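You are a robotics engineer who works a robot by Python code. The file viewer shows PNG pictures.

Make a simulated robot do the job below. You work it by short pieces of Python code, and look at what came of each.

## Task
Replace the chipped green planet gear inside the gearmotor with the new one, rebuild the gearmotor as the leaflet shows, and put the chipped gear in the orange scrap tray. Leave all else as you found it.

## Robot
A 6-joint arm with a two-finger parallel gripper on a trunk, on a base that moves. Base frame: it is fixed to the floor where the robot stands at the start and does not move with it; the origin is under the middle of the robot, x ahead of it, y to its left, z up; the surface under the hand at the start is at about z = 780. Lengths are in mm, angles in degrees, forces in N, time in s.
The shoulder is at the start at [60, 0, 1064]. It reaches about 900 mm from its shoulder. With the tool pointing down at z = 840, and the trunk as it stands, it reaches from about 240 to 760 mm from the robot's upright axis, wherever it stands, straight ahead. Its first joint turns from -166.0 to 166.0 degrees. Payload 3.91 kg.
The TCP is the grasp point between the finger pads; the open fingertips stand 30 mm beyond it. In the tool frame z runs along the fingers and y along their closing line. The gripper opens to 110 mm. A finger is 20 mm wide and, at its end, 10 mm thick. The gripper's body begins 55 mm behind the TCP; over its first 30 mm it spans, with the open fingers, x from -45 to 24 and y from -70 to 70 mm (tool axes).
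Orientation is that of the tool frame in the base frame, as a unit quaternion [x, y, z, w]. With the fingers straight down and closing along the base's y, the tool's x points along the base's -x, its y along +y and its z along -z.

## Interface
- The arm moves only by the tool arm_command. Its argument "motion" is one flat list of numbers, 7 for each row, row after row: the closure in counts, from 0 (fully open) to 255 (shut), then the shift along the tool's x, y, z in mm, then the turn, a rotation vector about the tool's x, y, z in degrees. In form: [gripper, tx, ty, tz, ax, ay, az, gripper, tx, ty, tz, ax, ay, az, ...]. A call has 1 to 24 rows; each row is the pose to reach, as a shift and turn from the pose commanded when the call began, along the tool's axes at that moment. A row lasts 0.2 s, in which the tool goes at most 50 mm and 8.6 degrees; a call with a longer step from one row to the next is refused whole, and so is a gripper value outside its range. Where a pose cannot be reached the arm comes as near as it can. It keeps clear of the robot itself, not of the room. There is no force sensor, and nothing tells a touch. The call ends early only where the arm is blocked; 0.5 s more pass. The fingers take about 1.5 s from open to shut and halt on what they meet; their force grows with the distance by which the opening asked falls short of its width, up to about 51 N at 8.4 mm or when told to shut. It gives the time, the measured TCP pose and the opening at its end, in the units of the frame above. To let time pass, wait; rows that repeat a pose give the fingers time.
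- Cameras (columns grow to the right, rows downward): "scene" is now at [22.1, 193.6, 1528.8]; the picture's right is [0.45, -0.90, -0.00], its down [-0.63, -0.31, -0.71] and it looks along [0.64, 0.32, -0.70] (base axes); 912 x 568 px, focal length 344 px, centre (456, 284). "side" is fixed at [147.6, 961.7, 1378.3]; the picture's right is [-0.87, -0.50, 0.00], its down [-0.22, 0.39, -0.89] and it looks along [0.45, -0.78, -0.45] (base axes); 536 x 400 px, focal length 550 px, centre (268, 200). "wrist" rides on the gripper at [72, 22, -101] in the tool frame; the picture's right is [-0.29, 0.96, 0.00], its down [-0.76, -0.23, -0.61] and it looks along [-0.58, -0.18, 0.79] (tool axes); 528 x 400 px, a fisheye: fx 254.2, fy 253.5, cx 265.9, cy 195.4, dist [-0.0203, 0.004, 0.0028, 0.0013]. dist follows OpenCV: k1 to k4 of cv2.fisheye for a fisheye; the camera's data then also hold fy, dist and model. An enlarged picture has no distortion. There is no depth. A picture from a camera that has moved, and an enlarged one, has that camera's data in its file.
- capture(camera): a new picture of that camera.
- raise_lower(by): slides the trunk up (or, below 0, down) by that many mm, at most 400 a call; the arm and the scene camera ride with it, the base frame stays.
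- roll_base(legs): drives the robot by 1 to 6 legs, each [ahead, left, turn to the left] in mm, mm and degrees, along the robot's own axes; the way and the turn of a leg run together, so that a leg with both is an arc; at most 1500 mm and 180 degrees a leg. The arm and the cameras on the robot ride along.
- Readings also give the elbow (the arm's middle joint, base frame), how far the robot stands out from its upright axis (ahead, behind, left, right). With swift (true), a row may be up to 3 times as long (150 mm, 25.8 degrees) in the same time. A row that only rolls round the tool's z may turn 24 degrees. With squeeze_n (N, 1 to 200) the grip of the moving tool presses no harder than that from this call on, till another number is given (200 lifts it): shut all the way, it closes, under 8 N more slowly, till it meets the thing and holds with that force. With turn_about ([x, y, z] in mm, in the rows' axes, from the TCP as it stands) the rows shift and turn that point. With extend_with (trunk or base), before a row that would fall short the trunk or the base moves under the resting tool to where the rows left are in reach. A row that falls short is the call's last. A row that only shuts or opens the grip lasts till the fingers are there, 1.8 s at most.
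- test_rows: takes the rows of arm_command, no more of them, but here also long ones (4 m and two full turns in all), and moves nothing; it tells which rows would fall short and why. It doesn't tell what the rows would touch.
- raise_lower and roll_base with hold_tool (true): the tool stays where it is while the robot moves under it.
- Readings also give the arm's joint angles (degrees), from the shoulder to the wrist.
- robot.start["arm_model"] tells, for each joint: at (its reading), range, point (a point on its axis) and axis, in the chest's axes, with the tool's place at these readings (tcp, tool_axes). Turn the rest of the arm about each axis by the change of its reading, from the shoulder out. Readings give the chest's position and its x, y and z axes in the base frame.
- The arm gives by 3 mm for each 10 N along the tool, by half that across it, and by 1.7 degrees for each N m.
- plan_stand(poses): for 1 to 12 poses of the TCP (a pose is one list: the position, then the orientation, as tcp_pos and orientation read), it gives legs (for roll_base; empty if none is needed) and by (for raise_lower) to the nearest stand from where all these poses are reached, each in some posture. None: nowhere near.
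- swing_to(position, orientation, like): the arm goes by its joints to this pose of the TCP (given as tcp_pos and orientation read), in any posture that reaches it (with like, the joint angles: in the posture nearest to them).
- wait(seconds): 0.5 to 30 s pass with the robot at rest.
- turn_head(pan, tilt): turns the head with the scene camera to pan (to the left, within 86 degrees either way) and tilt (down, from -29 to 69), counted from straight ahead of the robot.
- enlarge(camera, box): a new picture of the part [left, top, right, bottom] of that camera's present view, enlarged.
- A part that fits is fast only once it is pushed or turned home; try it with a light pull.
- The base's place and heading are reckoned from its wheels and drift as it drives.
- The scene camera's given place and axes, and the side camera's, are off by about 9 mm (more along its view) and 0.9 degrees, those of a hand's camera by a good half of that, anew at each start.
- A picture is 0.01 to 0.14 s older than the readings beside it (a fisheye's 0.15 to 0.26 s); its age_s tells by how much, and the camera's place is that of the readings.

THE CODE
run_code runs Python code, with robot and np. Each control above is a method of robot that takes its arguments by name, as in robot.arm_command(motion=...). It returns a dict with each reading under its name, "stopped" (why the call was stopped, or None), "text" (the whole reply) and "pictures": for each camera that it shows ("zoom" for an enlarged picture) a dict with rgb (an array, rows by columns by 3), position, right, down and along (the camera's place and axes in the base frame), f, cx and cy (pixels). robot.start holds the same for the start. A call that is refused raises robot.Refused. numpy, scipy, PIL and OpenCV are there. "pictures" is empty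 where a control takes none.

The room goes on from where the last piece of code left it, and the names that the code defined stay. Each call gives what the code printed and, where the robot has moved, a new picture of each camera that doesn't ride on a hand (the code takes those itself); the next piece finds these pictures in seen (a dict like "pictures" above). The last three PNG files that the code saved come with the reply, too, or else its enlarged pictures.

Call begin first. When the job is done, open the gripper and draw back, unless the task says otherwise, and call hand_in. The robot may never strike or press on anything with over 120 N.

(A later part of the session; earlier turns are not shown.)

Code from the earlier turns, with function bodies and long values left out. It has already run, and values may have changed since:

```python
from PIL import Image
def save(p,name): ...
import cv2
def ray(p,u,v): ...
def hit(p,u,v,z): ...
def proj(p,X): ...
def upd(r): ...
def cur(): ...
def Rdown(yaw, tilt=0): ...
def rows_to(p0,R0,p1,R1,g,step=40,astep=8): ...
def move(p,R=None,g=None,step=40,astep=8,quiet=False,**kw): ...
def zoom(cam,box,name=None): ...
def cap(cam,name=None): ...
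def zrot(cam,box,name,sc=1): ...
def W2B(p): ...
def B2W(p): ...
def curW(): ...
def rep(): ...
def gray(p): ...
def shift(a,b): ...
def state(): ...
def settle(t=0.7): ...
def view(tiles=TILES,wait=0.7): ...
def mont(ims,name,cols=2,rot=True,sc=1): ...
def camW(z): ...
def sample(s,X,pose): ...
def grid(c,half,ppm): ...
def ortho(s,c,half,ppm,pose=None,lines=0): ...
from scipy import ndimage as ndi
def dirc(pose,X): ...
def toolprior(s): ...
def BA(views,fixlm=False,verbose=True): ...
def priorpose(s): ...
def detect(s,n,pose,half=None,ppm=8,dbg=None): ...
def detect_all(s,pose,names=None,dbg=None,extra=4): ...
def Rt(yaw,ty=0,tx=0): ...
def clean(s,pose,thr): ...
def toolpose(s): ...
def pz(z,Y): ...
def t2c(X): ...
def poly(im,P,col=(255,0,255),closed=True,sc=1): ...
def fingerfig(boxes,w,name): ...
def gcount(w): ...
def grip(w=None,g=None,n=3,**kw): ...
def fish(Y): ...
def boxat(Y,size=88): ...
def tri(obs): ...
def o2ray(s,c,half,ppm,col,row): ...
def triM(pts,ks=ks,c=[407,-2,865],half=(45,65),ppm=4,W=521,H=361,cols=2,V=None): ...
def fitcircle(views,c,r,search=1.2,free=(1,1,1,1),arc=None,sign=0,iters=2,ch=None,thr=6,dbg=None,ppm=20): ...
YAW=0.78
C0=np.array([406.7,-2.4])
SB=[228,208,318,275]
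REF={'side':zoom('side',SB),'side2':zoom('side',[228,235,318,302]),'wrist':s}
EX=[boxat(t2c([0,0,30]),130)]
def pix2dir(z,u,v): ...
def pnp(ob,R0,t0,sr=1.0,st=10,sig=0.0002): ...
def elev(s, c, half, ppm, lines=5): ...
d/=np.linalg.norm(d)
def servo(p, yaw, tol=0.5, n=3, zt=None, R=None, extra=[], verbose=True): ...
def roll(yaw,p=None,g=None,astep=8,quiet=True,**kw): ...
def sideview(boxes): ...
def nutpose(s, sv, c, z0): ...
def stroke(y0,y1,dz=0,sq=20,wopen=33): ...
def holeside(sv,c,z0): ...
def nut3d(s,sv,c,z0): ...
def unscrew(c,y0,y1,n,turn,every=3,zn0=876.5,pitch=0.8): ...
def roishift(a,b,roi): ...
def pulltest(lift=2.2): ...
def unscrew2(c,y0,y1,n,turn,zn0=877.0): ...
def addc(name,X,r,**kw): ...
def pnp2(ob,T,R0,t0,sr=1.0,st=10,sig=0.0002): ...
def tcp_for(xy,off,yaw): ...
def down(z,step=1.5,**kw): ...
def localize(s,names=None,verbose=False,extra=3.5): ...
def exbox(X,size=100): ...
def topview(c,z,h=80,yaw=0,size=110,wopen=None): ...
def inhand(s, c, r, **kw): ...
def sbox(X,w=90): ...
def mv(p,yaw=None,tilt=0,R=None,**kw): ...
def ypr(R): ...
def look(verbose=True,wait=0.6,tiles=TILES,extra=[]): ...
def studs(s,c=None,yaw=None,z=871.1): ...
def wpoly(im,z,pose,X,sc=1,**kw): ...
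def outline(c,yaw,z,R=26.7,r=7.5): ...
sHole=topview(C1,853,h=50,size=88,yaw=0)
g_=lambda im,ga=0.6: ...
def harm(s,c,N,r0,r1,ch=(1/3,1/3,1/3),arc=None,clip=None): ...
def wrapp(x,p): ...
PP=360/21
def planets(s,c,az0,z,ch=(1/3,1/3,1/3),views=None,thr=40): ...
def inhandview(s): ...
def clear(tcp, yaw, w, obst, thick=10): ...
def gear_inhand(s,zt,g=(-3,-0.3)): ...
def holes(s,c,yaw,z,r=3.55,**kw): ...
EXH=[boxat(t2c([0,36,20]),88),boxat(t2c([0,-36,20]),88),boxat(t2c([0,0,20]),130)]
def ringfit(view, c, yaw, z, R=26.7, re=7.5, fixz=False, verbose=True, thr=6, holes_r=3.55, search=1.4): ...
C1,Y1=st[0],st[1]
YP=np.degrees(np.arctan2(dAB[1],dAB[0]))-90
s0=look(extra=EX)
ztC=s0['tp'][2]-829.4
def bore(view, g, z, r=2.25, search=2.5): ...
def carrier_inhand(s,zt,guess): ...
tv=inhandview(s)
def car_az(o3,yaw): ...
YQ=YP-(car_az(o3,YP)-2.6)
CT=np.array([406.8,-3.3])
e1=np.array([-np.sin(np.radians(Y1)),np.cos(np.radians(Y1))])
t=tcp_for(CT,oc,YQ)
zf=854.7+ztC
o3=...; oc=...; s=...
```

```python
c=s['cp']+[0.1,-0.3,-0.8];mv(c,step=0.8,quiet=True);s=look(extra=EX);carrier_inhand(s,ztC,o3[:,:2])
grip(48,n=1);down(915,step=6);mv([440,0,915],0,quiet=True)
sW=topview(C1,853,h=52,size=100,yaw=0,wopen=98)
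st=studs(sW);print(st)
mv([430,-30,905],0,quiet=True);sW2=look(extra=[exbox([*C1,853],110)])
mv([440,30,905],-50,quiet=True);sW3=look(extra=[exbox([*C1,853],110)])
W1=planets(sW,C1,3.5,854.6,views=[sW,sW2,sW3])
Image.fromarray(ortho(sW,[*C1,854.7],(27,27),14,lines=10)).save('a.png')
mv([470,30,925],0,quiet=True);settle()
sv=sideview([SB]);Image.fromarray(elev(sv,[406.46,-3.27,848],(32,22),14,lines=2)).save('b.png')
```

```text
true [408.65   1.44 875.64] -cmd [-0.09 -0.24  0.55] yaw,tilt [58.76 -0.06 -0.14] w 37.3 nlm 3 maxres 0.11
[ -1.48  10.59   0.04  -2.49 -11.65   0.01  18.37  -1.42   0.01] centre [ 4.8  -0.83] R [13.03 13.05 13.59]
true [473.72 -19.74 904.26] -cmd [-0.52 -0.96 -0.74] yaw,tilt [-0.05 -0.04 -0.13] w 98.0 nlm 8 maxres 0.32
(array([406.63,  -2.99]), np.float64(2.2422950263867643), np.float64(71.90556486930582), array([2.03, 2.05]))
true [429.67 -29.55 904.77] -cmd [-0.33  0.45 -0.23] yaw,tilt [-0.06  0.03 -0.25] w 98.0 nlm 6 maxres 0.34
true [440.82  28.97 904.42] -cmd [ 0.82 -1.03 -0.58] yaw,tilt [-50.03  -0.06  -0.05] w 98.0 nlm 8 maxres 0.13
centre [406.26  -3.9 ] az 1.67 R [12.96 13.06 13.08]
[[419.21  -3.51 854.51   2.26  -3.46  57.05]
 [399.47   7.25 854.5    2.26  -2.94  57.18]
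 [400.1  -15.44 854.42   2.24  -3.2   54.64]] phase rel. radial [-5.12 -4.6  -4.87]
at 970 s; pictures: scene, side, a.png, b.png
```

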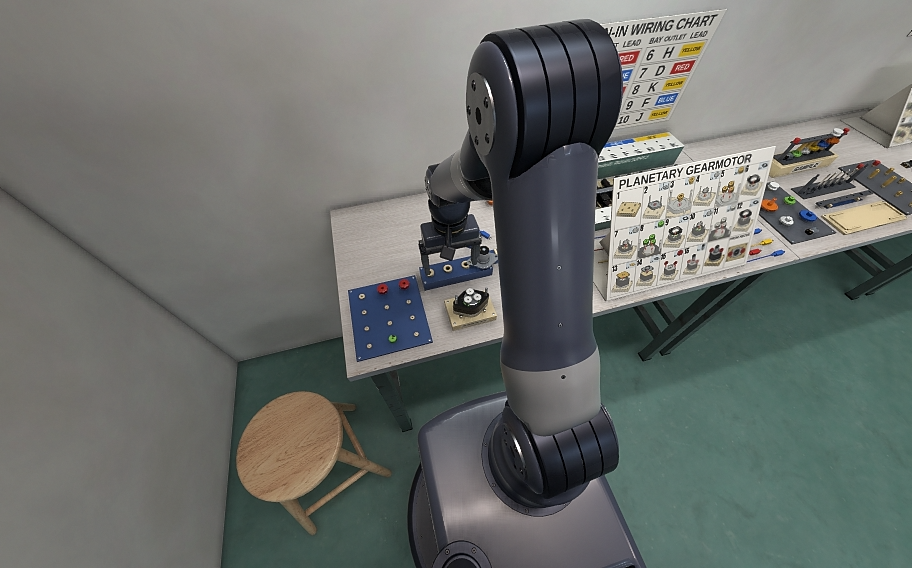

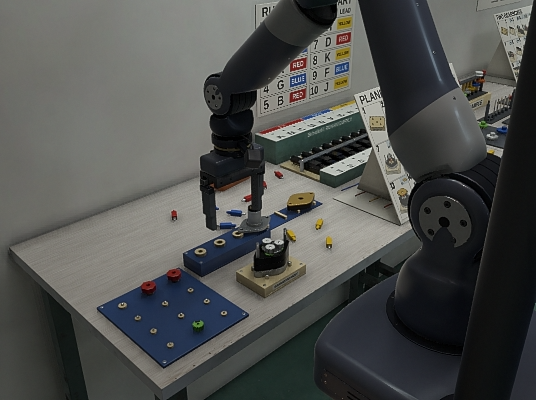

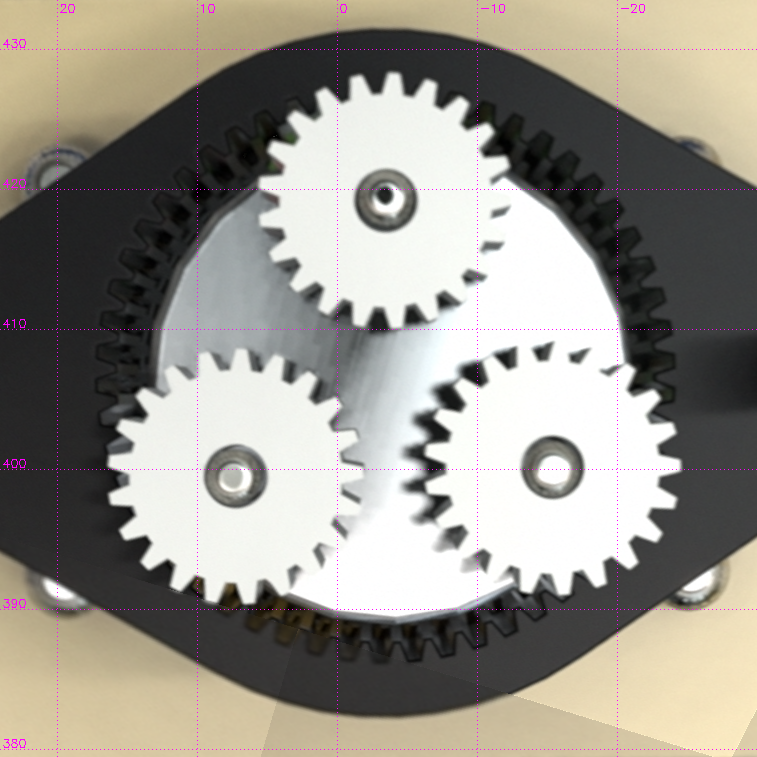

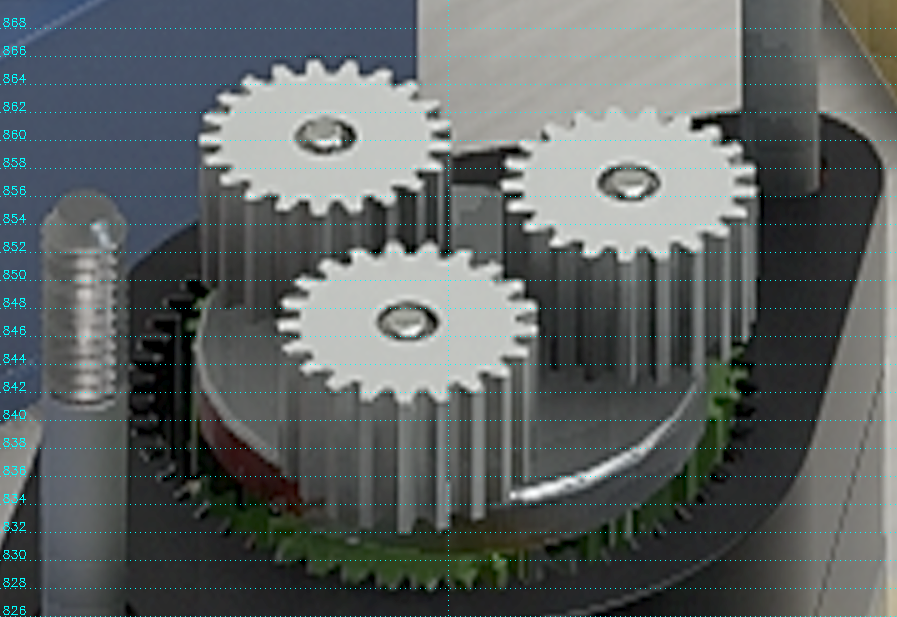

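```python
C1,Y1=st[0],st[1]
p=np.array([559.7,-245.4,822.9]);mv([p[0],p[1],925],YAW,quiet=True);mv([p[0],p[1],850],step=20,quiet=True)
s=look(extra=[exbox([p[0],p[1],805],170)]);xf=ringfit(s,p,YAW,805.3)
Image.fromarray(g_(ortho(s,[p[0],p[1],805.3],(32,50),10,lines=10),0.7)).save('c.png')
xf=holes(s,xf,xf[2],805.3);print(xf)
t=tcp_for(xf[0],(0,-0.3),YAW)
mv([*t,823.3],xf[1],step=5,quiet=True)
s=servo([*t,822.9],xf[1],0.6,zt=0.7,n=3)
print(grip(g=255,n=2,squeeze_n=25))
s0=look();down(s0['cp'][2]+25,step=4)
s=look(extra=EXH);tv=inhandview(s);x=ringfit(tv,(0,0.3),0,-17.6)
Image.fromarray(g_(ortho(tv,[0,0,x[3]],(32,50),10,lines=10),0.6)).save('a.png')
```

```text
true [ 560.18 -247.35  849.95] -cmd [ 0.48 -1.95 -0.05] yaw,tilt [ 0.66 -0.08 -0.11] w 98.0 nlm 0 maxres 0.00
ringfit [ 559.84 -246.2     0.88  805.11] dr [-0.35  0.36] n 295 med 0.039525006824250086
(array([ 560.26, -246.36]), np.float64(0.7416267337280634), np.float64(72.52894777405874))
true [ 560.29 -246.53  823.16] -cmd [ 0.03 -0.47 -0.14] yaw,tilt [ 0.65 -0.08 -0.13] w 98.0 nlm 0 maxres 0.00
86.8
true [ 560.53 -246.2   822.6 ] -cmd [ 0.28 -0.14 -0.7 ] yaw,tilt [ 0.61 -0.03  0.07] w 86.8 nlm 0 maxres 0.00
true [ 560.73 -246.5   847.68] -cmd [ 0.47 -0.44 -0.62] yaw,tilt [ 0.61 -0.04  0.05] w 86.8 nlm 0 maxres 0.00
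ringfit [  1.14   0.33   0.13 -17.15] dr [-0.12  0.12] n 316 med 0.06331007253702782
at 981 s; pictures: scene, side, c.png, a.png
```

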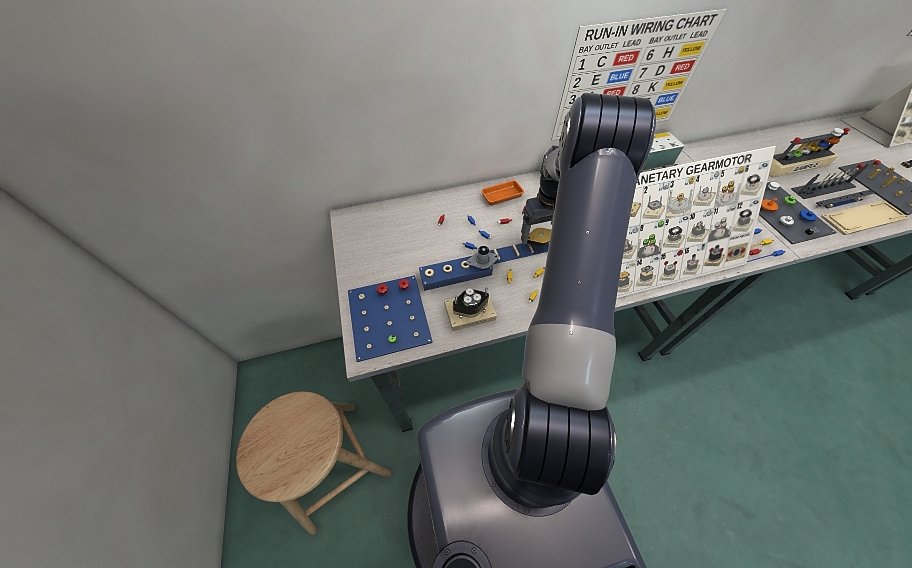

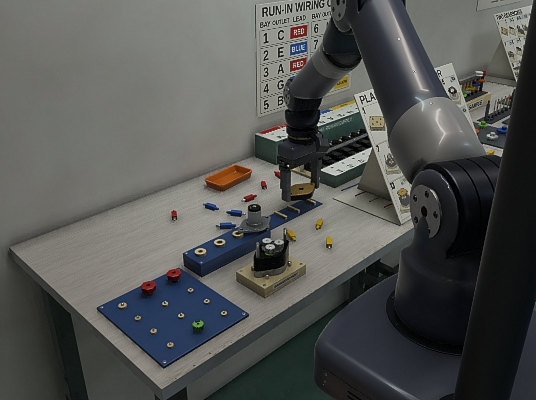

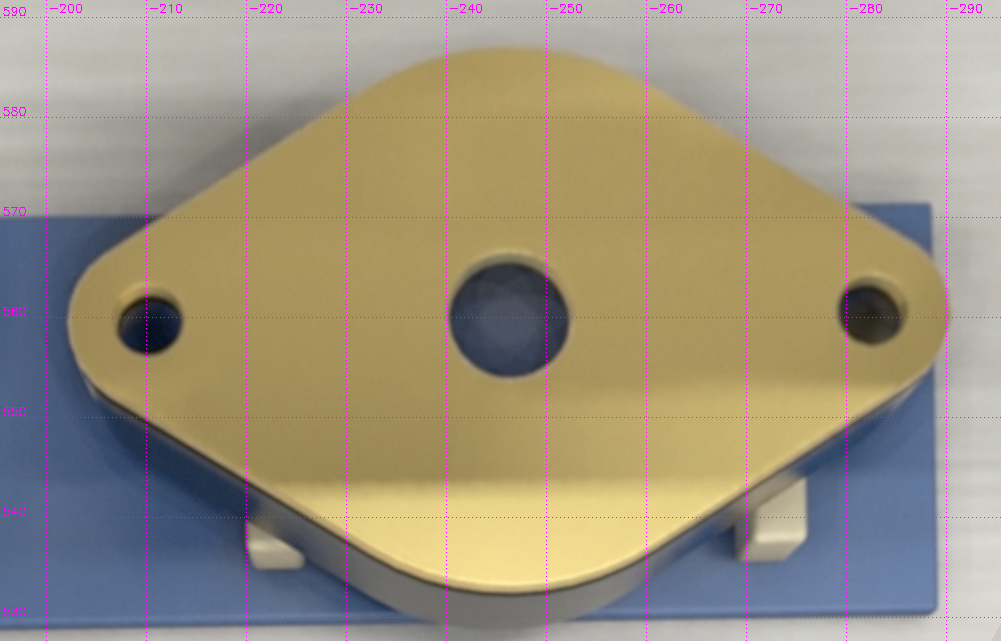

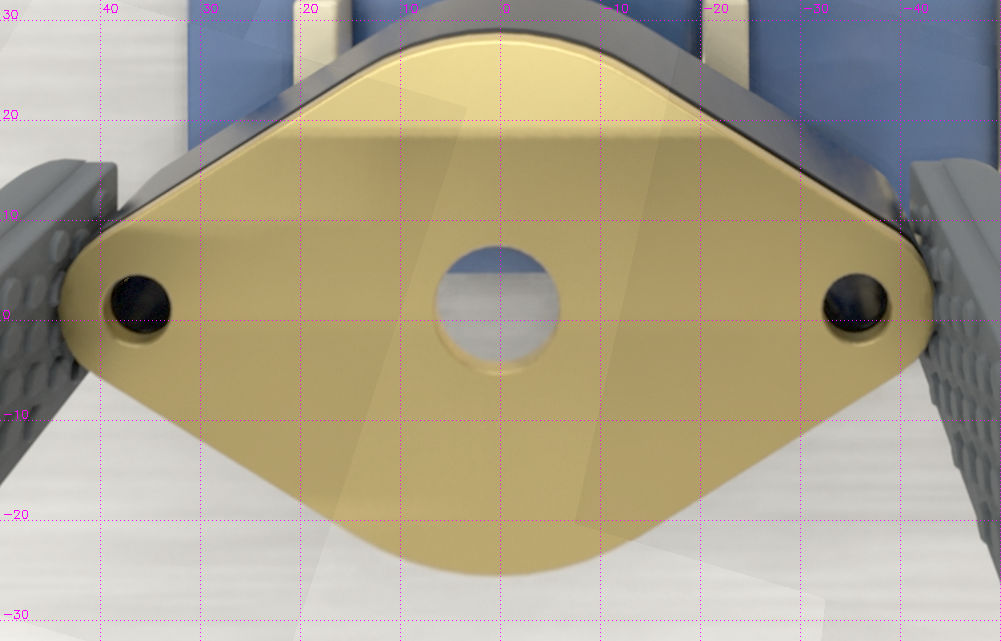

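```python
o3r=np.array([x[0]+0.12,-x[1]]);zb=-x[3]+15.4;Yc=Y1-x[2]
down(925,step=12);t=tcp_for(C1,o3r,Y1)
mv([*t,925],Yc,step=20,quiet=True);down(908,step=5)
s=look(extra=EXH);x=ringfit(inhandview(s),(1.1,0.3),0.1,-17.2);o3r=np.array([x[0]+0.12,-x[1]]);t=tcp_for(C1,o3r,Y1)
Yc+=Y1-(s['ypr'][0]+x[2]);mv(s['cp']+[0,0,-2],Yc,quiet=True)
s=servo([*t,905.5],Yc,0.35,zt=0.9,n=6)
down(s['cp'][2]-6,step=1);s=look()
if s['tp'][2]-s['cp'][2]<1.6:
    down(889.5,step=1.2)
    t2=tcp_for(C1+0.45*(W1[1]-C1),o3r,Y1)
    s=servo([*t2,889.2],Yc,0.35,zt=1,n=3,extra=EXH[2:])
mont([g_(zoom('side',SB)['rgb'])],'b.png',rot=False,cols=1);mont([g_(z['rgb'],0.7) for z in s['z'][2:4]][::-1],'a.png')
```

```text
true [408.04  -2.33 908.03] -cmd [0.16 0.28 0.03] yaw,tilt [ 2.05  0.15 -0.36] w 86.8 nlm 8 maxres 0.25
ringfit [  1.15   0.36   0.14 -17.22] dr [-0.13  0.08] n 285 med 0.0345213586085468
true [408.06  -3.12 906.04] -cmd [ 0.18 -0.52  0.04] yaw,tilt [ 2.05  0.18 -0.33] w 86.8 nlm 8 maxres 0.26
true [408.1   -3.08 906.01] -cmd [ 0.22 -0.94  0.01] yaw,tilt [ 2.05  0.16 -0.31] w 86.8 nlm 8 maxres 0.26
true [407.52  -2.52 905.42] -cmd [-0.17 -0.8  -0.58] yaw,tilt [ 2.05  0.19 -0.37] w 86.8 nlm 8 maxres 0.33
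true [408.02  -2.01 905.84] -cmd [ 0.02 -0.29 -0.16] yaw,tilt [ 2.05  0.13 -0.4 ] w 86.8 nlm 8 maxres 0.27
true [408.04  -2.01 905.81] -cmd [ 0.04  0.19 -0.19] yaw,tilt [ 2.05  0.13 -0.39] w 86.8 nlm 8 maxres 0.26
true [408.57  -3.19 905.51] -cmd [ 0.57 -0.5  -0.49] yaw,tilt [ 2.05  0.13 -0.41] w 86.8 nlm 8 maxres 0.23
true [407.37  -3.04 905.1 ] -cmd [-0.05 -0.87 -0.9 ] yaw,tilt [ 2.05  0.18 -0.37] w 86.8 nlm 8 maxres 0.26
true [407.26  -2.85 900.72] -cmd [-0.16 -0.67  0.72] yaw,tilt [ 2.05  0.13 -0.43] w 86.8 nlm 8 maxres 0.23
true [407.3   -2.34 889.7 ] -cmd [-0.12 -0.16  0.2 ] yaw,tilt [ 2.05  0.22 -0.36] w 86.8 nlm 7 maxres 0.28
true [408.01  -3.03 889.12] -cmd [ 0.24 -0.3  -0.38] yaw,tilt [ 2.04  0.19 -0.4 ] w 86.8 nlm 7 maxres 0.30
at 1002 s; pictures: scene, side, b.png, a.png
```

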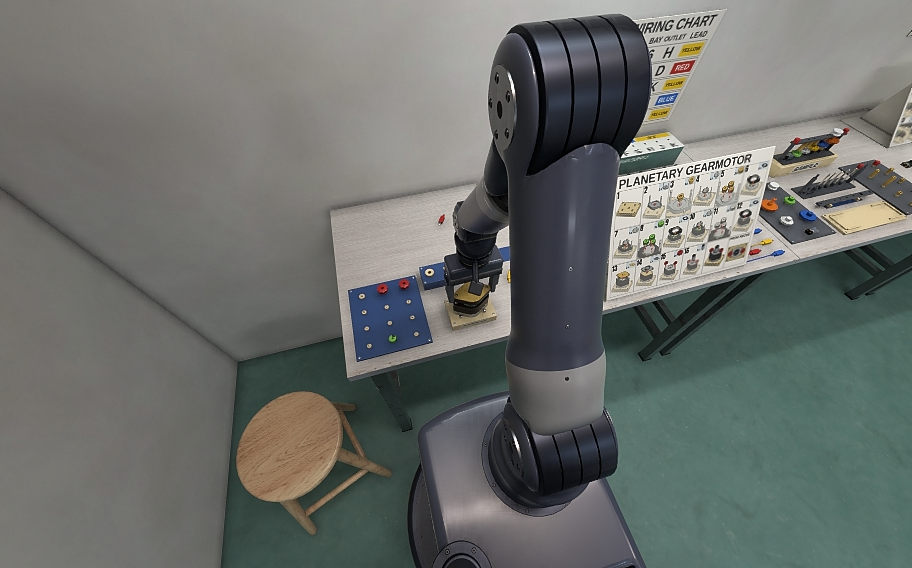

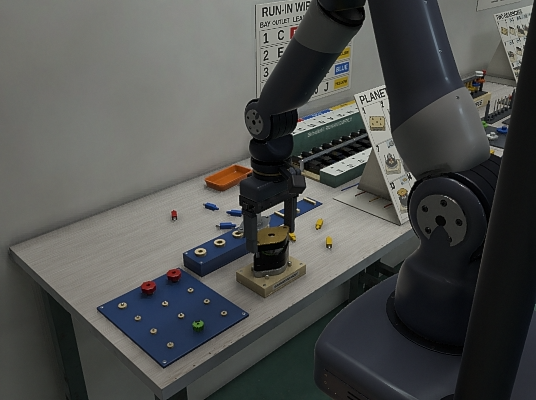

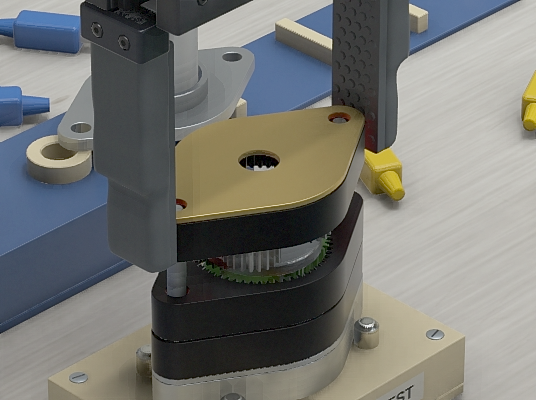

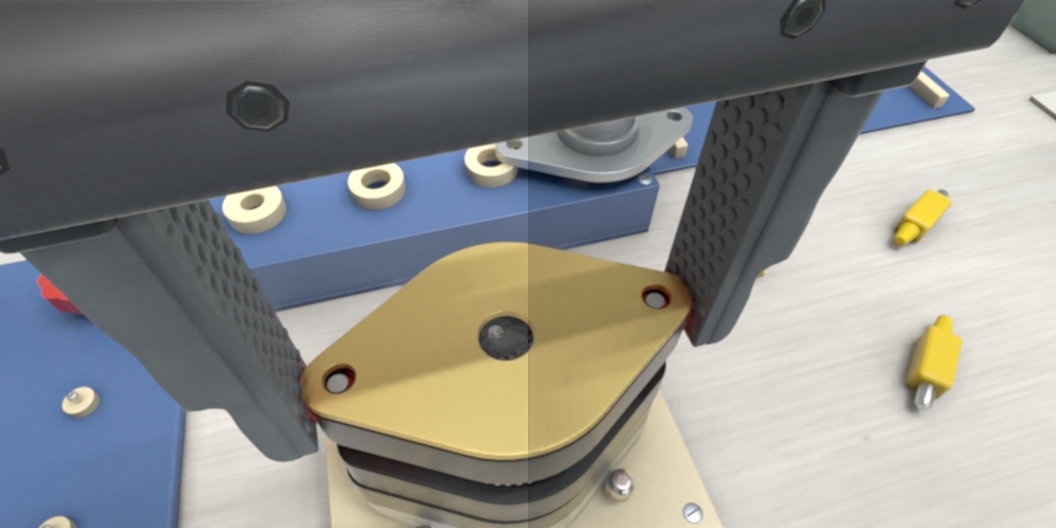

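```python
down(s['cp'][2]-5,step=0.8);s=look(extra=EXH[2:])
if s['tp'][2]<885.4:
    down(s['cp'][2]-(s['tp'][2]-873.8),step=1.2);s=look(extra=EXH);ringfit(inhandview(s),(1.1,0.3),0.1,-17.2)
mont([g_(zoom('side',SB)['rgb'])],'b.png',rot=False,cols=1);mont([g_(z['rgb'],0.7) for z in s['z'][2:4]][::-1],'a.png')
```

```text
true [407.97  -3.13 884.21] -cmd [ 0.19 -0.4  -0.29] yaw,tilt [ 2.04  0.24 -0.38] w 86.8 nlm 7 maxres 0.33
true [408.15  -2.79 874.42] -cmd [ 0.37 -0.07  0.33] yaw,tilt [ 2.03  0.2  -0.31] w 86.8 nlm 6 maxres 0.39
ringfit [  2.01   0.07   0.81 -15.78] dr [-0.16 -0.04] n 305 med 0.11287389682204824
at 1007 s; pictures: scene, side, b.png, a.png
```

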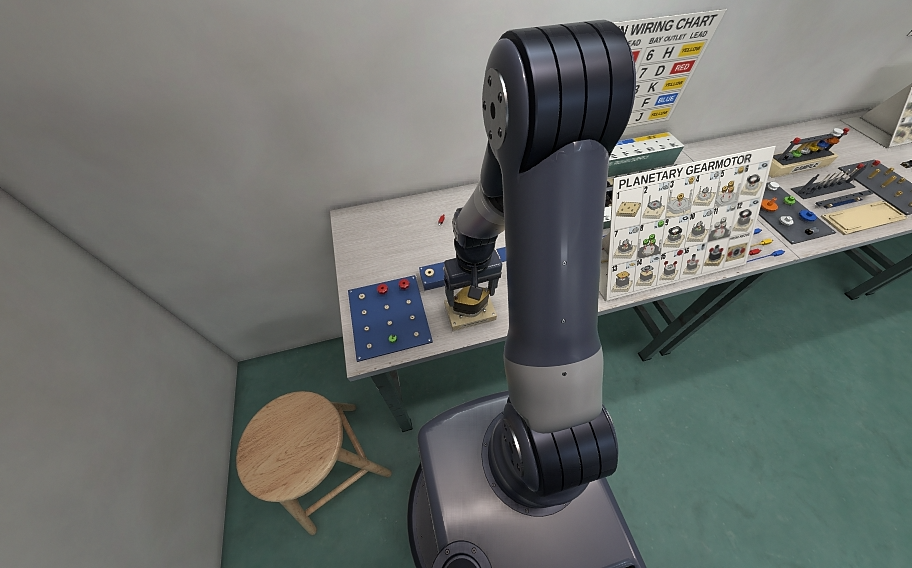

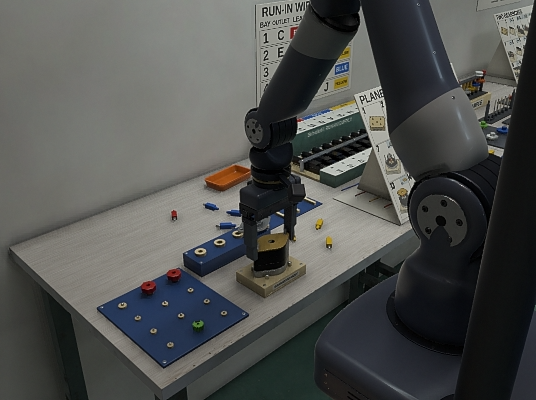

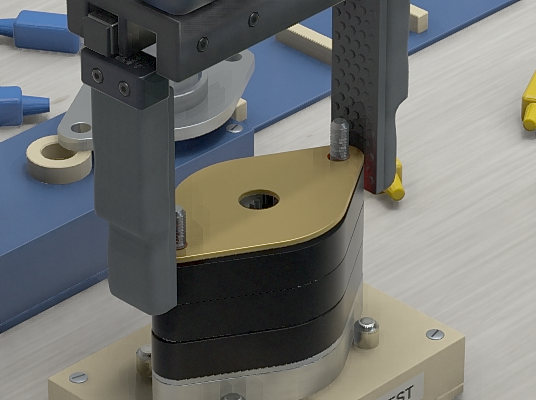

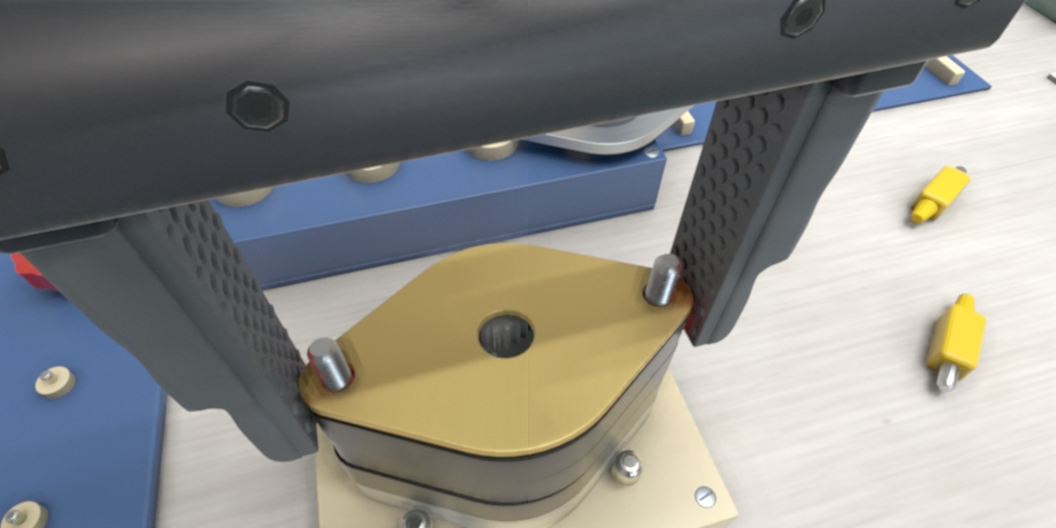

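```python
grip(98,n=1);s=look(extra=EXH);ringfit(s,C1,Y1,857.2)
down(920,step=10)
sHole2=topview(C1,853,h=50,size=88,yaw=0)
st=studs(sHole2);print(st)
mont([ortho(k,[*C1,854.6],(9,9),28,lines=5) for k in (sHole,sHole2)],'c.png',rot=False)
mv([470,40,925],0,quiet=True);settle()
sv=sideview([SB]);mont([g_(sv['z'][0]['rgb'])],'b.png',rot=False,cols=1)
Image.fromarray(elev(sv,[*(C1+36*e1+7.5*d[:2]),845],(45,25),12,lines=2)).save('a.png')
```

```text
true [407.99  -2.64 873.49] -cmd [ 0.22  0.09 -0.6 ] yaw,tilt [ 2.02  0.14 -0.34] w 97.6 nlm 7 maxres 0.38
ringfit [406.53  -2.95   2.01 857.95] dr [0.09 0.11] n 314 med 0.05077892127442143
true [475.02 -19.73 902.22] -cmd [ 0.68 -0.89 -0.78] yaw,tilt [0.15 0.06 0.11] w 97.6 nlm 7 maxres 0.33
(array([406.54,  -2.85]), np.float64(2.1132462526932105), np.float64(71.89325202378072), array([2.03, 2.08]))
at 1013 s; pictures: scene, side, c.png, b.png, a.png
```

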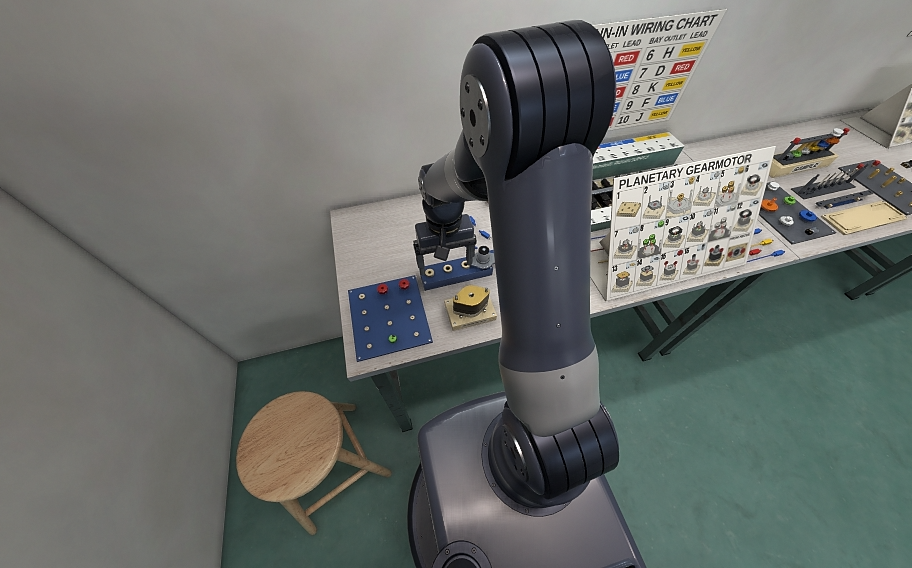

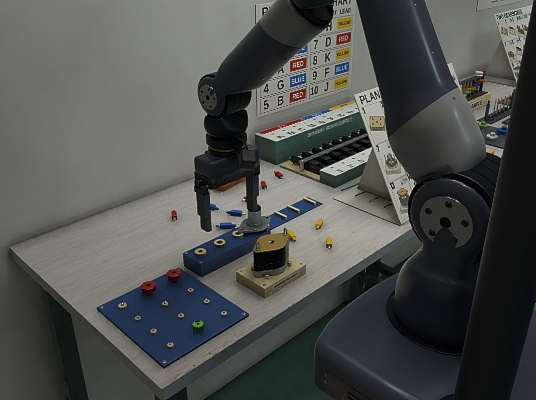

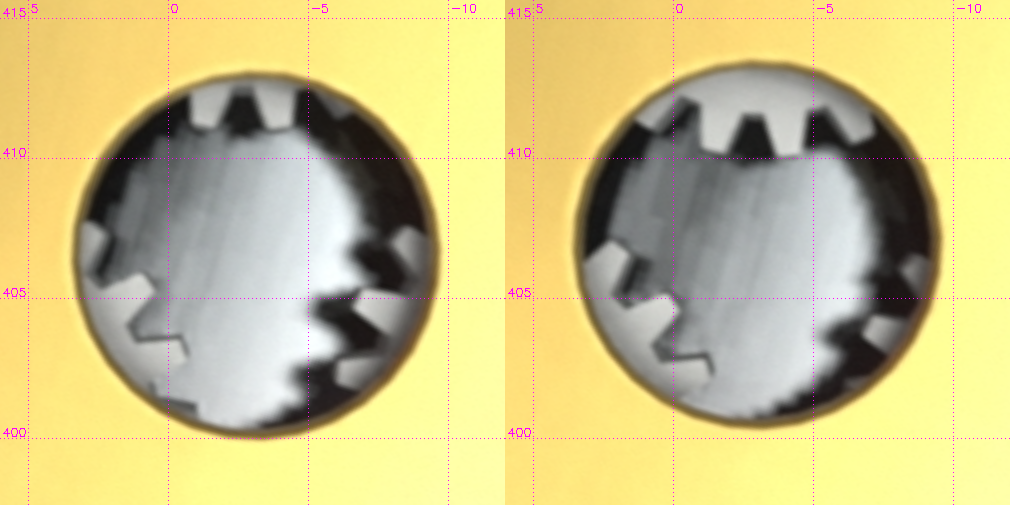

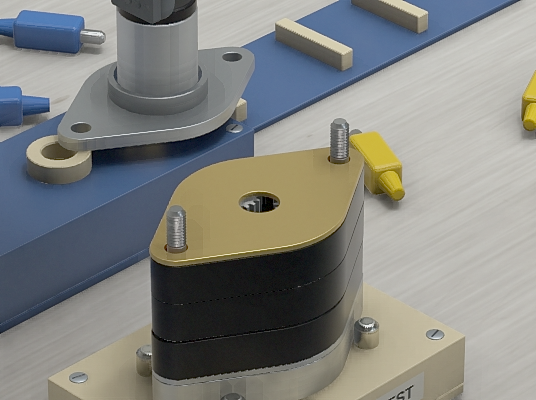

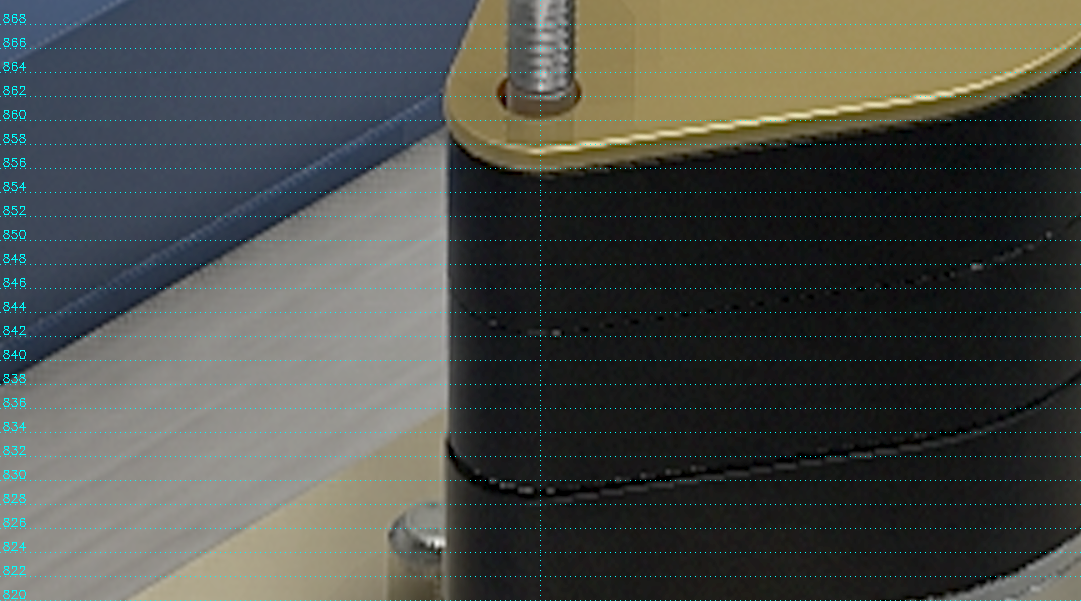

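```python
def inner_centre(s,guess,ph=-3.2,az=1.7):
    # match the three planets' inner teeth through the shim hole
    ppm=20;best=None;im=ortho(s,[*guess,854.5],7,ppm).astype(float);q=im.mean(-1);X=grid([*guess,854.5],7,ppm)
    sat=im[...,0]-im[...,2];hole=ndi.binary_erosion(ndi.binary_fill_holes(sat<35),iterations=8)
    gy,gx=np.gradient(ndi.gaussian_filter(q,1.5));G=np.hypot(gx,gy)*hole
    ref=ortho(sW,[*W1[1],854.5],7,ppm).astype(float).mean(-1)
    return im,hole
C1,Y1=st[0],st[1]
mv([*(C1+[0,0.3]),915],Y1,quiet=True);mv([*(C1+[0,0.3]),876],Y1,step=8,quiet=True)
s=servo([*(C1+[0.1,0.3]),874.8],Y1,0.45,zt=0.8,n=4)
print(grip(g=255,n=2,squeeze_n=25))
s0=look();c=s0['cp'].copy()
mv(c+[0,0,1.5],step=1,quiet=True);mv(c+[0.6,1.3,1.5],step=0.5,quiet=True);s=look()
mv(c+[0,0,1.5],step=0.5,quiet=True);mv(c+[0,0,-0.3],step=1,quiet=True);s=look()
grip(98,n=1);down(920,step=10)
sHole3=topview(C1,853,h=50,size=88,yaw=0)
st=studs(sHole3);print(st)
mont([ortho(k,[*C1,854.6],(9,9),28,lines=1) for k in (sHole2,sHole3)],'c.png',rot=False)
```

```text
true [406.84  -3.04 875.13] -cmd [ 0.3  -0.49 -0.87] yaw,tilt [ 2.08  0.11 -0.11] w 97.6 nlm 7 maxres 0.41
true [406.91  -3.01 875.2 ] -cmd [ 0.36 -0.88 -0.8 ] yaw,tilt [ 2.08  0.11 -0.12] w 97.6 nlm 7 maxres 0.39
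true [406.45  -2.34 874.8 ] -cmd [-0.09 -0.61 -1.2 ] yaw,tilt [ 2.08  0.08 -0.11] w 97.6 nlm 7 maxres 0.38
86.7
true [406.61  -2.19 875.05] -cmd [ 0.07 -0.46 -0.95] yaw,tilt [ 2.03 -0.05 -0.46] w 86.7 nlm 7 maxres 0.42
true [407.07  -1.77 877.13] -cmd [-0.08 -1.33 -0.37] yaw,tilt [ 2.03 -0.09 -0.47] w 86.7 nlm 7 maxres 0.42
true [406.73  -1.83 875.75] -cmd [ 0.19 -0.1   0.05] yaw,tilt [ 2.03 -0.05 -0.45] w 86.7 nlm 7 maxres 0.45
true [474.22 -18.79 903.13] -cmd [-0.03 -0.1   0.13] yaw,tilt [ 0.15 -0.09  0.02] w 97.8 nlm 8 maxres 0.40
(array([406.71,  -2.68]), np.float64(2.1319671486496627), np.float64(71.86045048625454), array([2.01, 2.07]))
at 1027 s; pictures: scene, side, c.png
```

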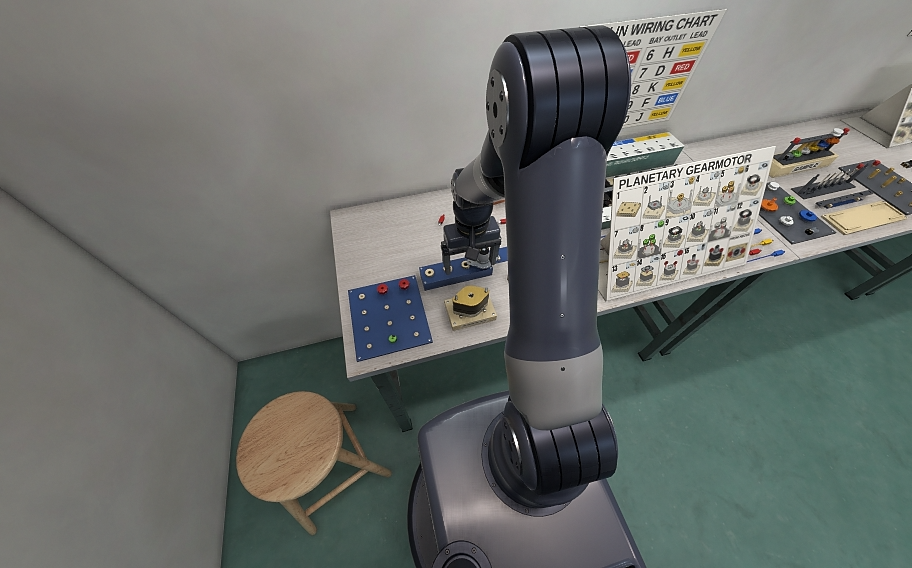

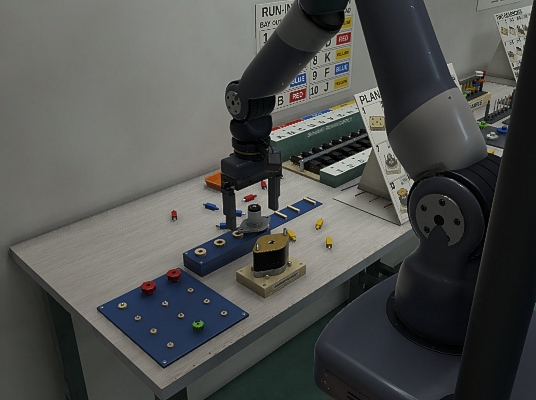

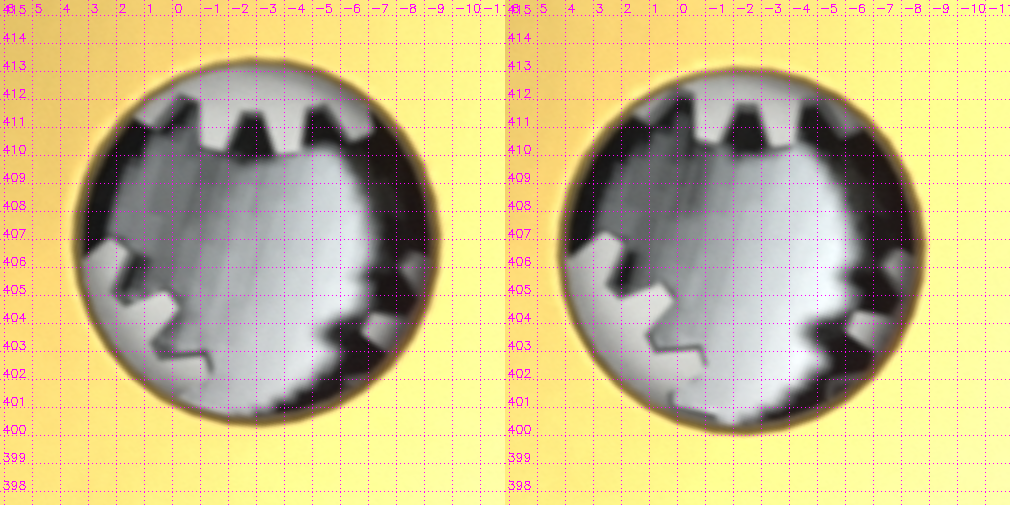

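```python
def gear_r(a):
    ph=np.abs(wrapp(a,PP))/PP   # 0 at tooth centre
    return np.interp(ph,[0,0.15,0.33,0.5],[9.2,9.2,7.6,7.6])
def fit_inner(s,k,c0,ph0,hc):
    az=np.degrees(np.arctan2(hc[1]-c0[1],hc[0]-c0[0]));best=[]
    X=grid([*hc,854.55],6.2,14);im=sample(s,X,s['pose']).astype(float).mean(-1);G=ndi.gaussian_gradient_magnitude(im,1.2)
    a=az+np.arange(-35,35,0.4)
    def score(x):
        r_=gear_r(a-x[2]);P=np.c_[x[0]+r_*np.cos(np.radians(a)),x[1]+r_*np.sin(np.radians(a))];ok=np.linalg.norm(P-hc,axis=1)<5.8
        return ndi.map_coordinates(G,[(hc[0]+6.2-P[ok,0])*14,(hc[1]+6.2-P[ok,1])*14],order=1).sum()
    for du in np.arange(-0.6,1.21,0.08):
        for dv in np.arange(-0.6,1.41,0.08):best.append((score([c0[0]+du,c0[1]+dv,ph0]),du,dv))
    return np.array(max(best)[1:])
for nm,s_,hc,cc in (('open',sW,W1[1],studs(sW)[0]),('before',sHole2,np.array([406.9,-3.0]),studs(sHole2)[0]),('after',sHole3,np.array([406.6,-2.3]),st[0])):
    dd=np.array([fit_inner(s_,k,W1[0][k,:2],W1[0][k,4],hc) for k in range(3)]);print(nm,dd.ravel(),'centre',W1[1]+dd.mean(0),'ecc',W1[1]+dd.mean(0)-cc)
```

```text
open [0.04 0.12 0.04 0.04 0.2  0.12] centre [406.35  -3.8 ] ecc [-0.28 -0.82]
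before [-0.04  0.2   0.04  0.2   0.2   1.4 ] centre [406.33  -3.3 ] ecc [-0.22 -0.45]
after [0.04 0.52 0.28 0.6  1.16 1.24] centre [406.75  -3.11] ecc [ 0.05 -0.43]
at 1027 s; pictures: none, as the robot has not moved
```

```python
C1,Y1=st[0],st[1]
p=np.array([527.45,-70.75]);t=tcp_for(p,(0,-0.3),YAW)
mv([474,-20,930],0,quiet=True,g=gcount(38));mv([*t,930],YAW,quiet=True);mv([*t,900],step=15,quiet=True)
s=look(extra=[exbox([*p,830],170)]);xf=ringfit(s,p,0.9,821.1,holes_r=3.5)
t=tcp_for(xf[:2],(0,-0.3),YAW)
mv([*t,871],xf[2],step=6,quiet=True)
s=servo([*t,870],xf[2],0.5,zt=0.8,n=3)
print(grip(g=255,n=2,squeeze_n=25))
s0=look();down(s0['cp'][2]+20,step=1.5)
EXC=[boxat(t2c([0,36,49]),88),boxat(t2c([0,-36,49]),88),boxat(t2c([0,0,35]),130)]
s=look(extra=EXC);tv=inhandview(s);x=ringfit(tv,(0,0.3),0,-48.9,holes_r=3.5)
Image.fromarray(g_(ortho(tv,[0,0,x[3]],(32,50),10,lines=10),0.8)).save('a.png')
```

```text
true [527.39 -70.35 900.38] -cmd [-0.06  0.1   0.38] yaw,tilt [ 0.92  0.05 -0.25] w 38.0 nlm 2 maxres 0.05
ringfit [527.36 -70.69   0.53 820.59] dr [-0.03  0.18] n 296 med 0.07226921377112047
true [527.99 -70.31 870.39] -cmd [ 0.63  0.08 -0.61] yaw,tilt [ 0.52  0.05 -0.18] w 38.0 nlm 1 maxres 0.01
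true [527.56 -70.8  870.94] -cmd [ 0.74 -0.41 -0.06] yaw,tilt [ 0.52  0.04 -0.19] w 38.0 nlm 1 maxres 0.01
true [527.32 -70.25 870.11] -cmd [ 0.5  -0.21 -0.09] yaw,tilt [ 0.52 -0.   -0.18] w 38.0 nlm 1 maxres 0.00
27.0
true [526.46 -70.69 869.78] -cmd [-0.36 -0.64 -0.42] yaw,tilt [ 0.5   0.03 -0.08] w 27.0 nlm 1 maxres 0.00
true [526.94 -70.62 889.85] -cmd [ 0.12 -0.58 -0.35] yaw,tilt [ 0.46  0.02 -0.14] w 27.0 nlm 2 maxres 0.06
ringfit [  0.43   0.3   -0.07 -48.29] dr [0.   0.04] n 279 med 0.053988297700038344
at 1042 s; pictures: scene, side, a.png
```

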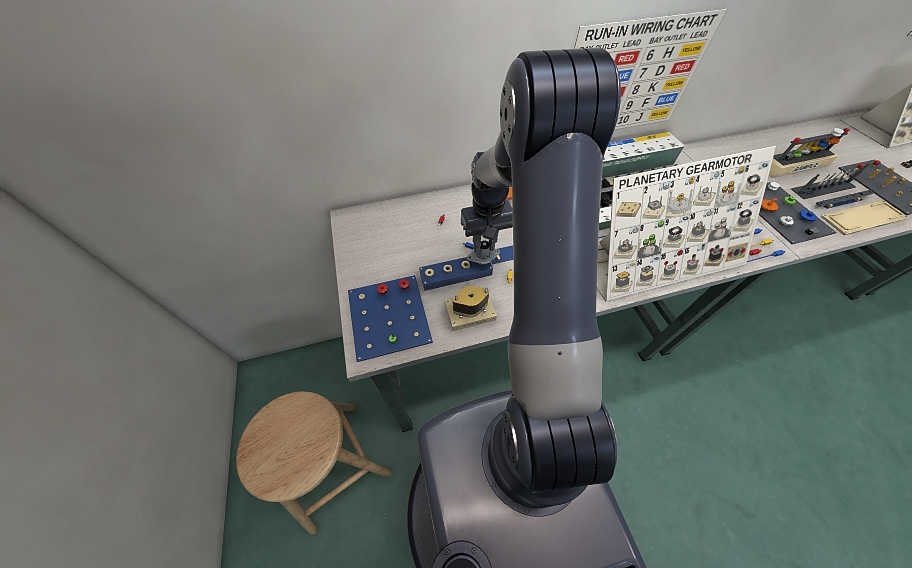

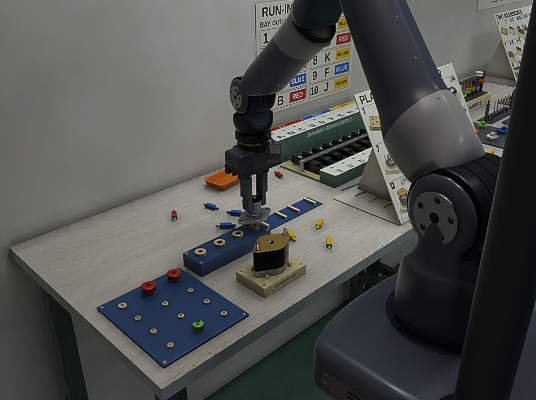

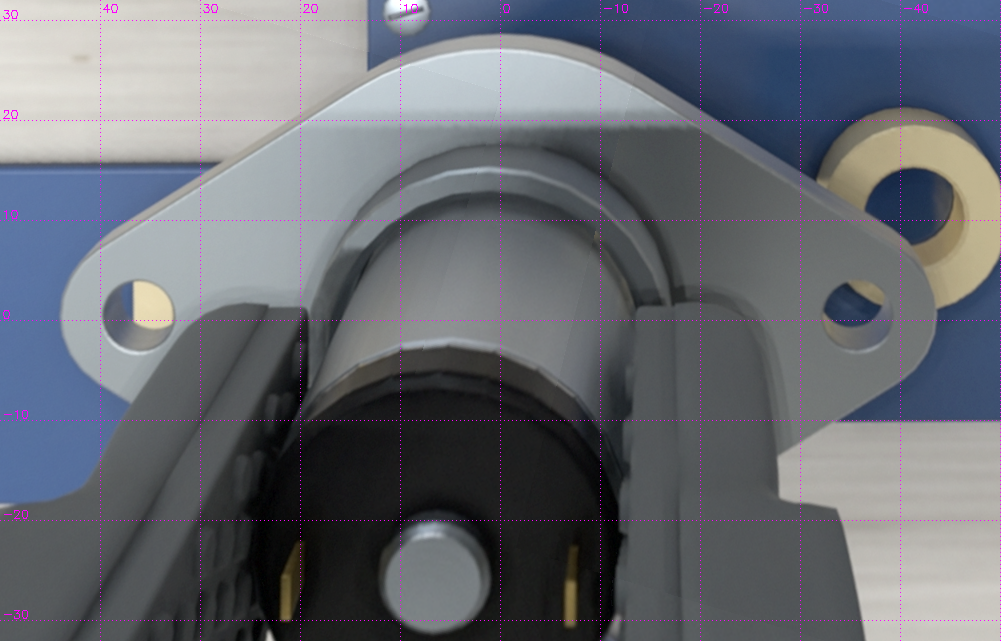

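```python
oC=np.array([0.3,-0.3]);Yc=Y1-x[2]
down(955,step=12);t=tcp_for(C1+[-0.05,-0.1],oC,Y1)
mv([*t,955],Yc,step=20,quiet=True);down(929,step=5)
s=look(extra=EXC);x=ringfit(inhandview(s),(0.4,0.3),0,-48.4,holes_r=3.5)
Yc+=Y1-(s['ypr'][0]+x[2]);mv(s['cp']+[0,0,-2],Yc,quiet=True)
s=servo([*t,926.5],Yc,0.4,zt=0.9,n=6)
down(s['cp'][2]-5,step=0.8);s=look(extra=EXC)
if s['tp'][2]-s['cp'][2]<1.6:
    down(s['cp'][2]-5,step=0.8);s=look(extra=EXC)
mont([g_(zoom('side',SB)['rgb'])],'b.png',rot=False,cols=1);mont([s['z'][-1]['rgb']],'a.png',cols=1)
```

```text
true [408.1   -3.28 928.79] -cmd [ 1.16 -0.82 -0.21] yaw,tilt [ 1.99  0.05 -0.09] w 27.0 nlm 11 maxres 0.39
ringfit [  0.4    0.27   0.03 -48.34] dr [-0.01  0.07] n 283 med 0.07040071547430934
true [407.94  -3.15 926.37] -cmd [ 0.99 -0.68 -0.63] yaw,tilt [ 2.49 -0.01 -0.08] w 27.0 nlm 11 maxres 0.41
true [406.81  -2.83 926.85] -cmd [ 0.71 -0.95 -0.15] yaw,tilt [ 2.49 -0.   -0.09] w 27.0 nlm 11 maxres 0.43
true [406.47  -2.71 922.26] -cmd [ 0.36 -0.83  0.26] yaw,tilt [ 2.4   0.06 -0.19] w 27.0 nlm 11 maxres 0.40
true [406.54  -2.53 916.44] -cmd [ 0.44 -0.65 -0.56] yaw,tilt [ 2.42 -0.01 -0.12] w 27.0 nlm 10 maxres 0.37
at 1054 s; pictures: scene, side, b.png, a.png
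```

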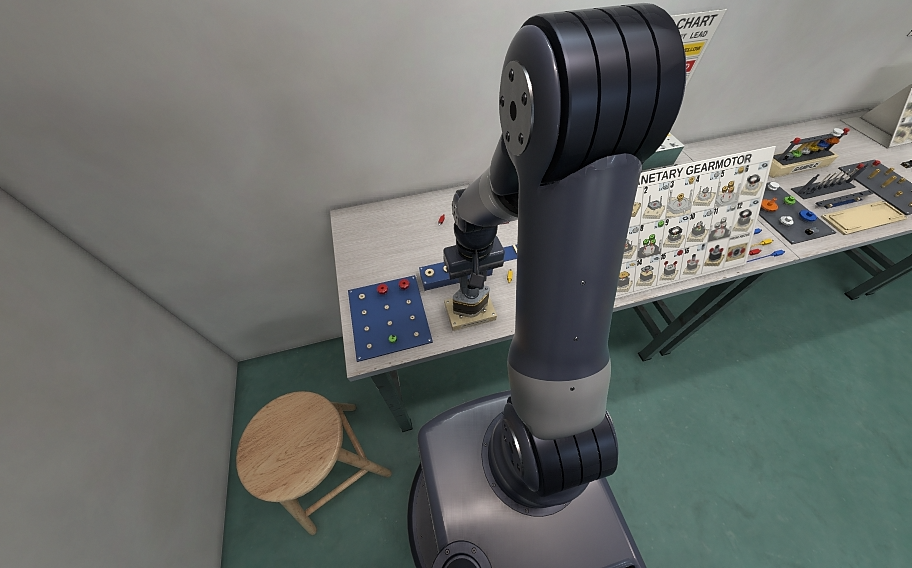

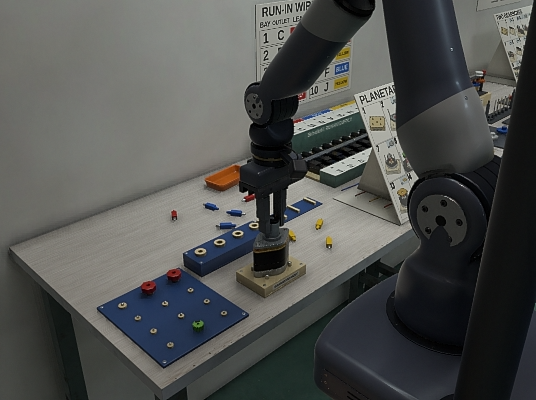

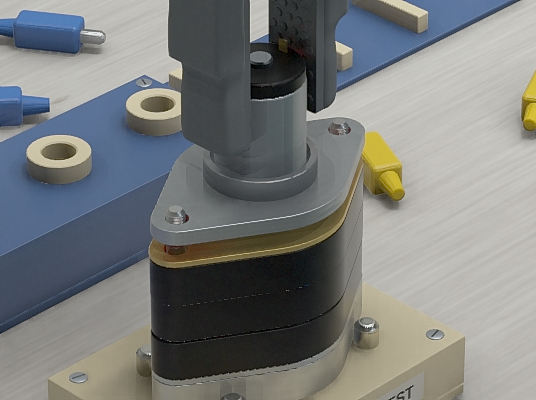

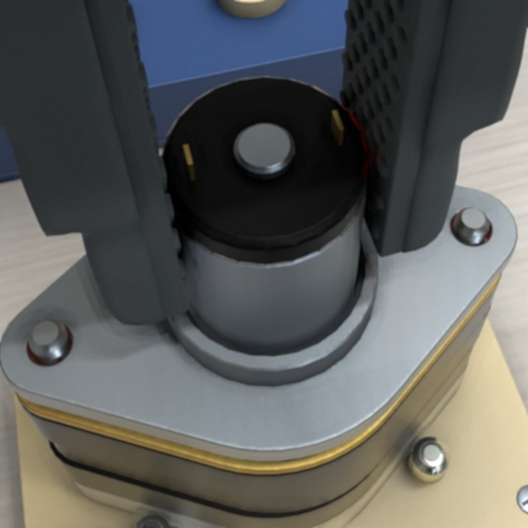

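```python
down(s['cp'][2]-(s['tp'][2]-909.3),step=1);s=look(extra=EXC)
down(s['cp'][2]+1,step=1)
grip(38,n=1);down(940,step=8)
s1_=look(extra=[exbox([*C1,875],150)])
sT=topview(C1,865,h=75,size=150)
st=studs(sT);print(st)
print('boss',fitcircle([s1_,sT],(*C1,901.7),3.45,search=1.0,sign=-1,thr=30))
print('cover edge',fitcircle([s1_,sT],(*C1,861.6),26.6,search=0.8,thr=25,arc=np.r_[np.arange(-25,26,2.),np.arange(155,206,2.)]))
Image.fromarray(ortho(sT,[*C0,862],(32,56),10,lines=10)).save('a.png')
mont([g_(REF['side']['rgb']),g_(zoom('side',SB)['rgb'])],'b.png',rot=False)
```

```text
true [406.54  -2.61 910.28] -cmd [ 0.44 -0.73  0.42] yaw,tilt [ 2.4  -0.03 -0.17] w 27.0 nlm 10 maxres 0.40
true [406.36  -2.92 939.34] -cmd [ 0.26 -1.04 -0.66] yaw,tilt [ 2.36  0.03 -0.2 ] w 37.9 nlm 11 maxres 0.30
true [474.83 -19.4  939.78] -cmd [ 0.42 -0.87 -0.22] yaw,tilt [ 0.04 -0.09 -0.07] w 37.9 nlm 10 maxres 0.23
(array([406.67,  -2.74]), np.float64(2.231865000895778), np.float64(71.9388888611137), array([2.04, 2.1 ]))
boss (array([406.21,  -2.98, 902.78,   3.32]), 0.054831821741951, 180)
cover edge (array([406.25,  -2.89, 861.67,  26.66]), 0.037033867118138275, 86)
at 1062 s; pictures: scene, side, a.png, b.png
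```

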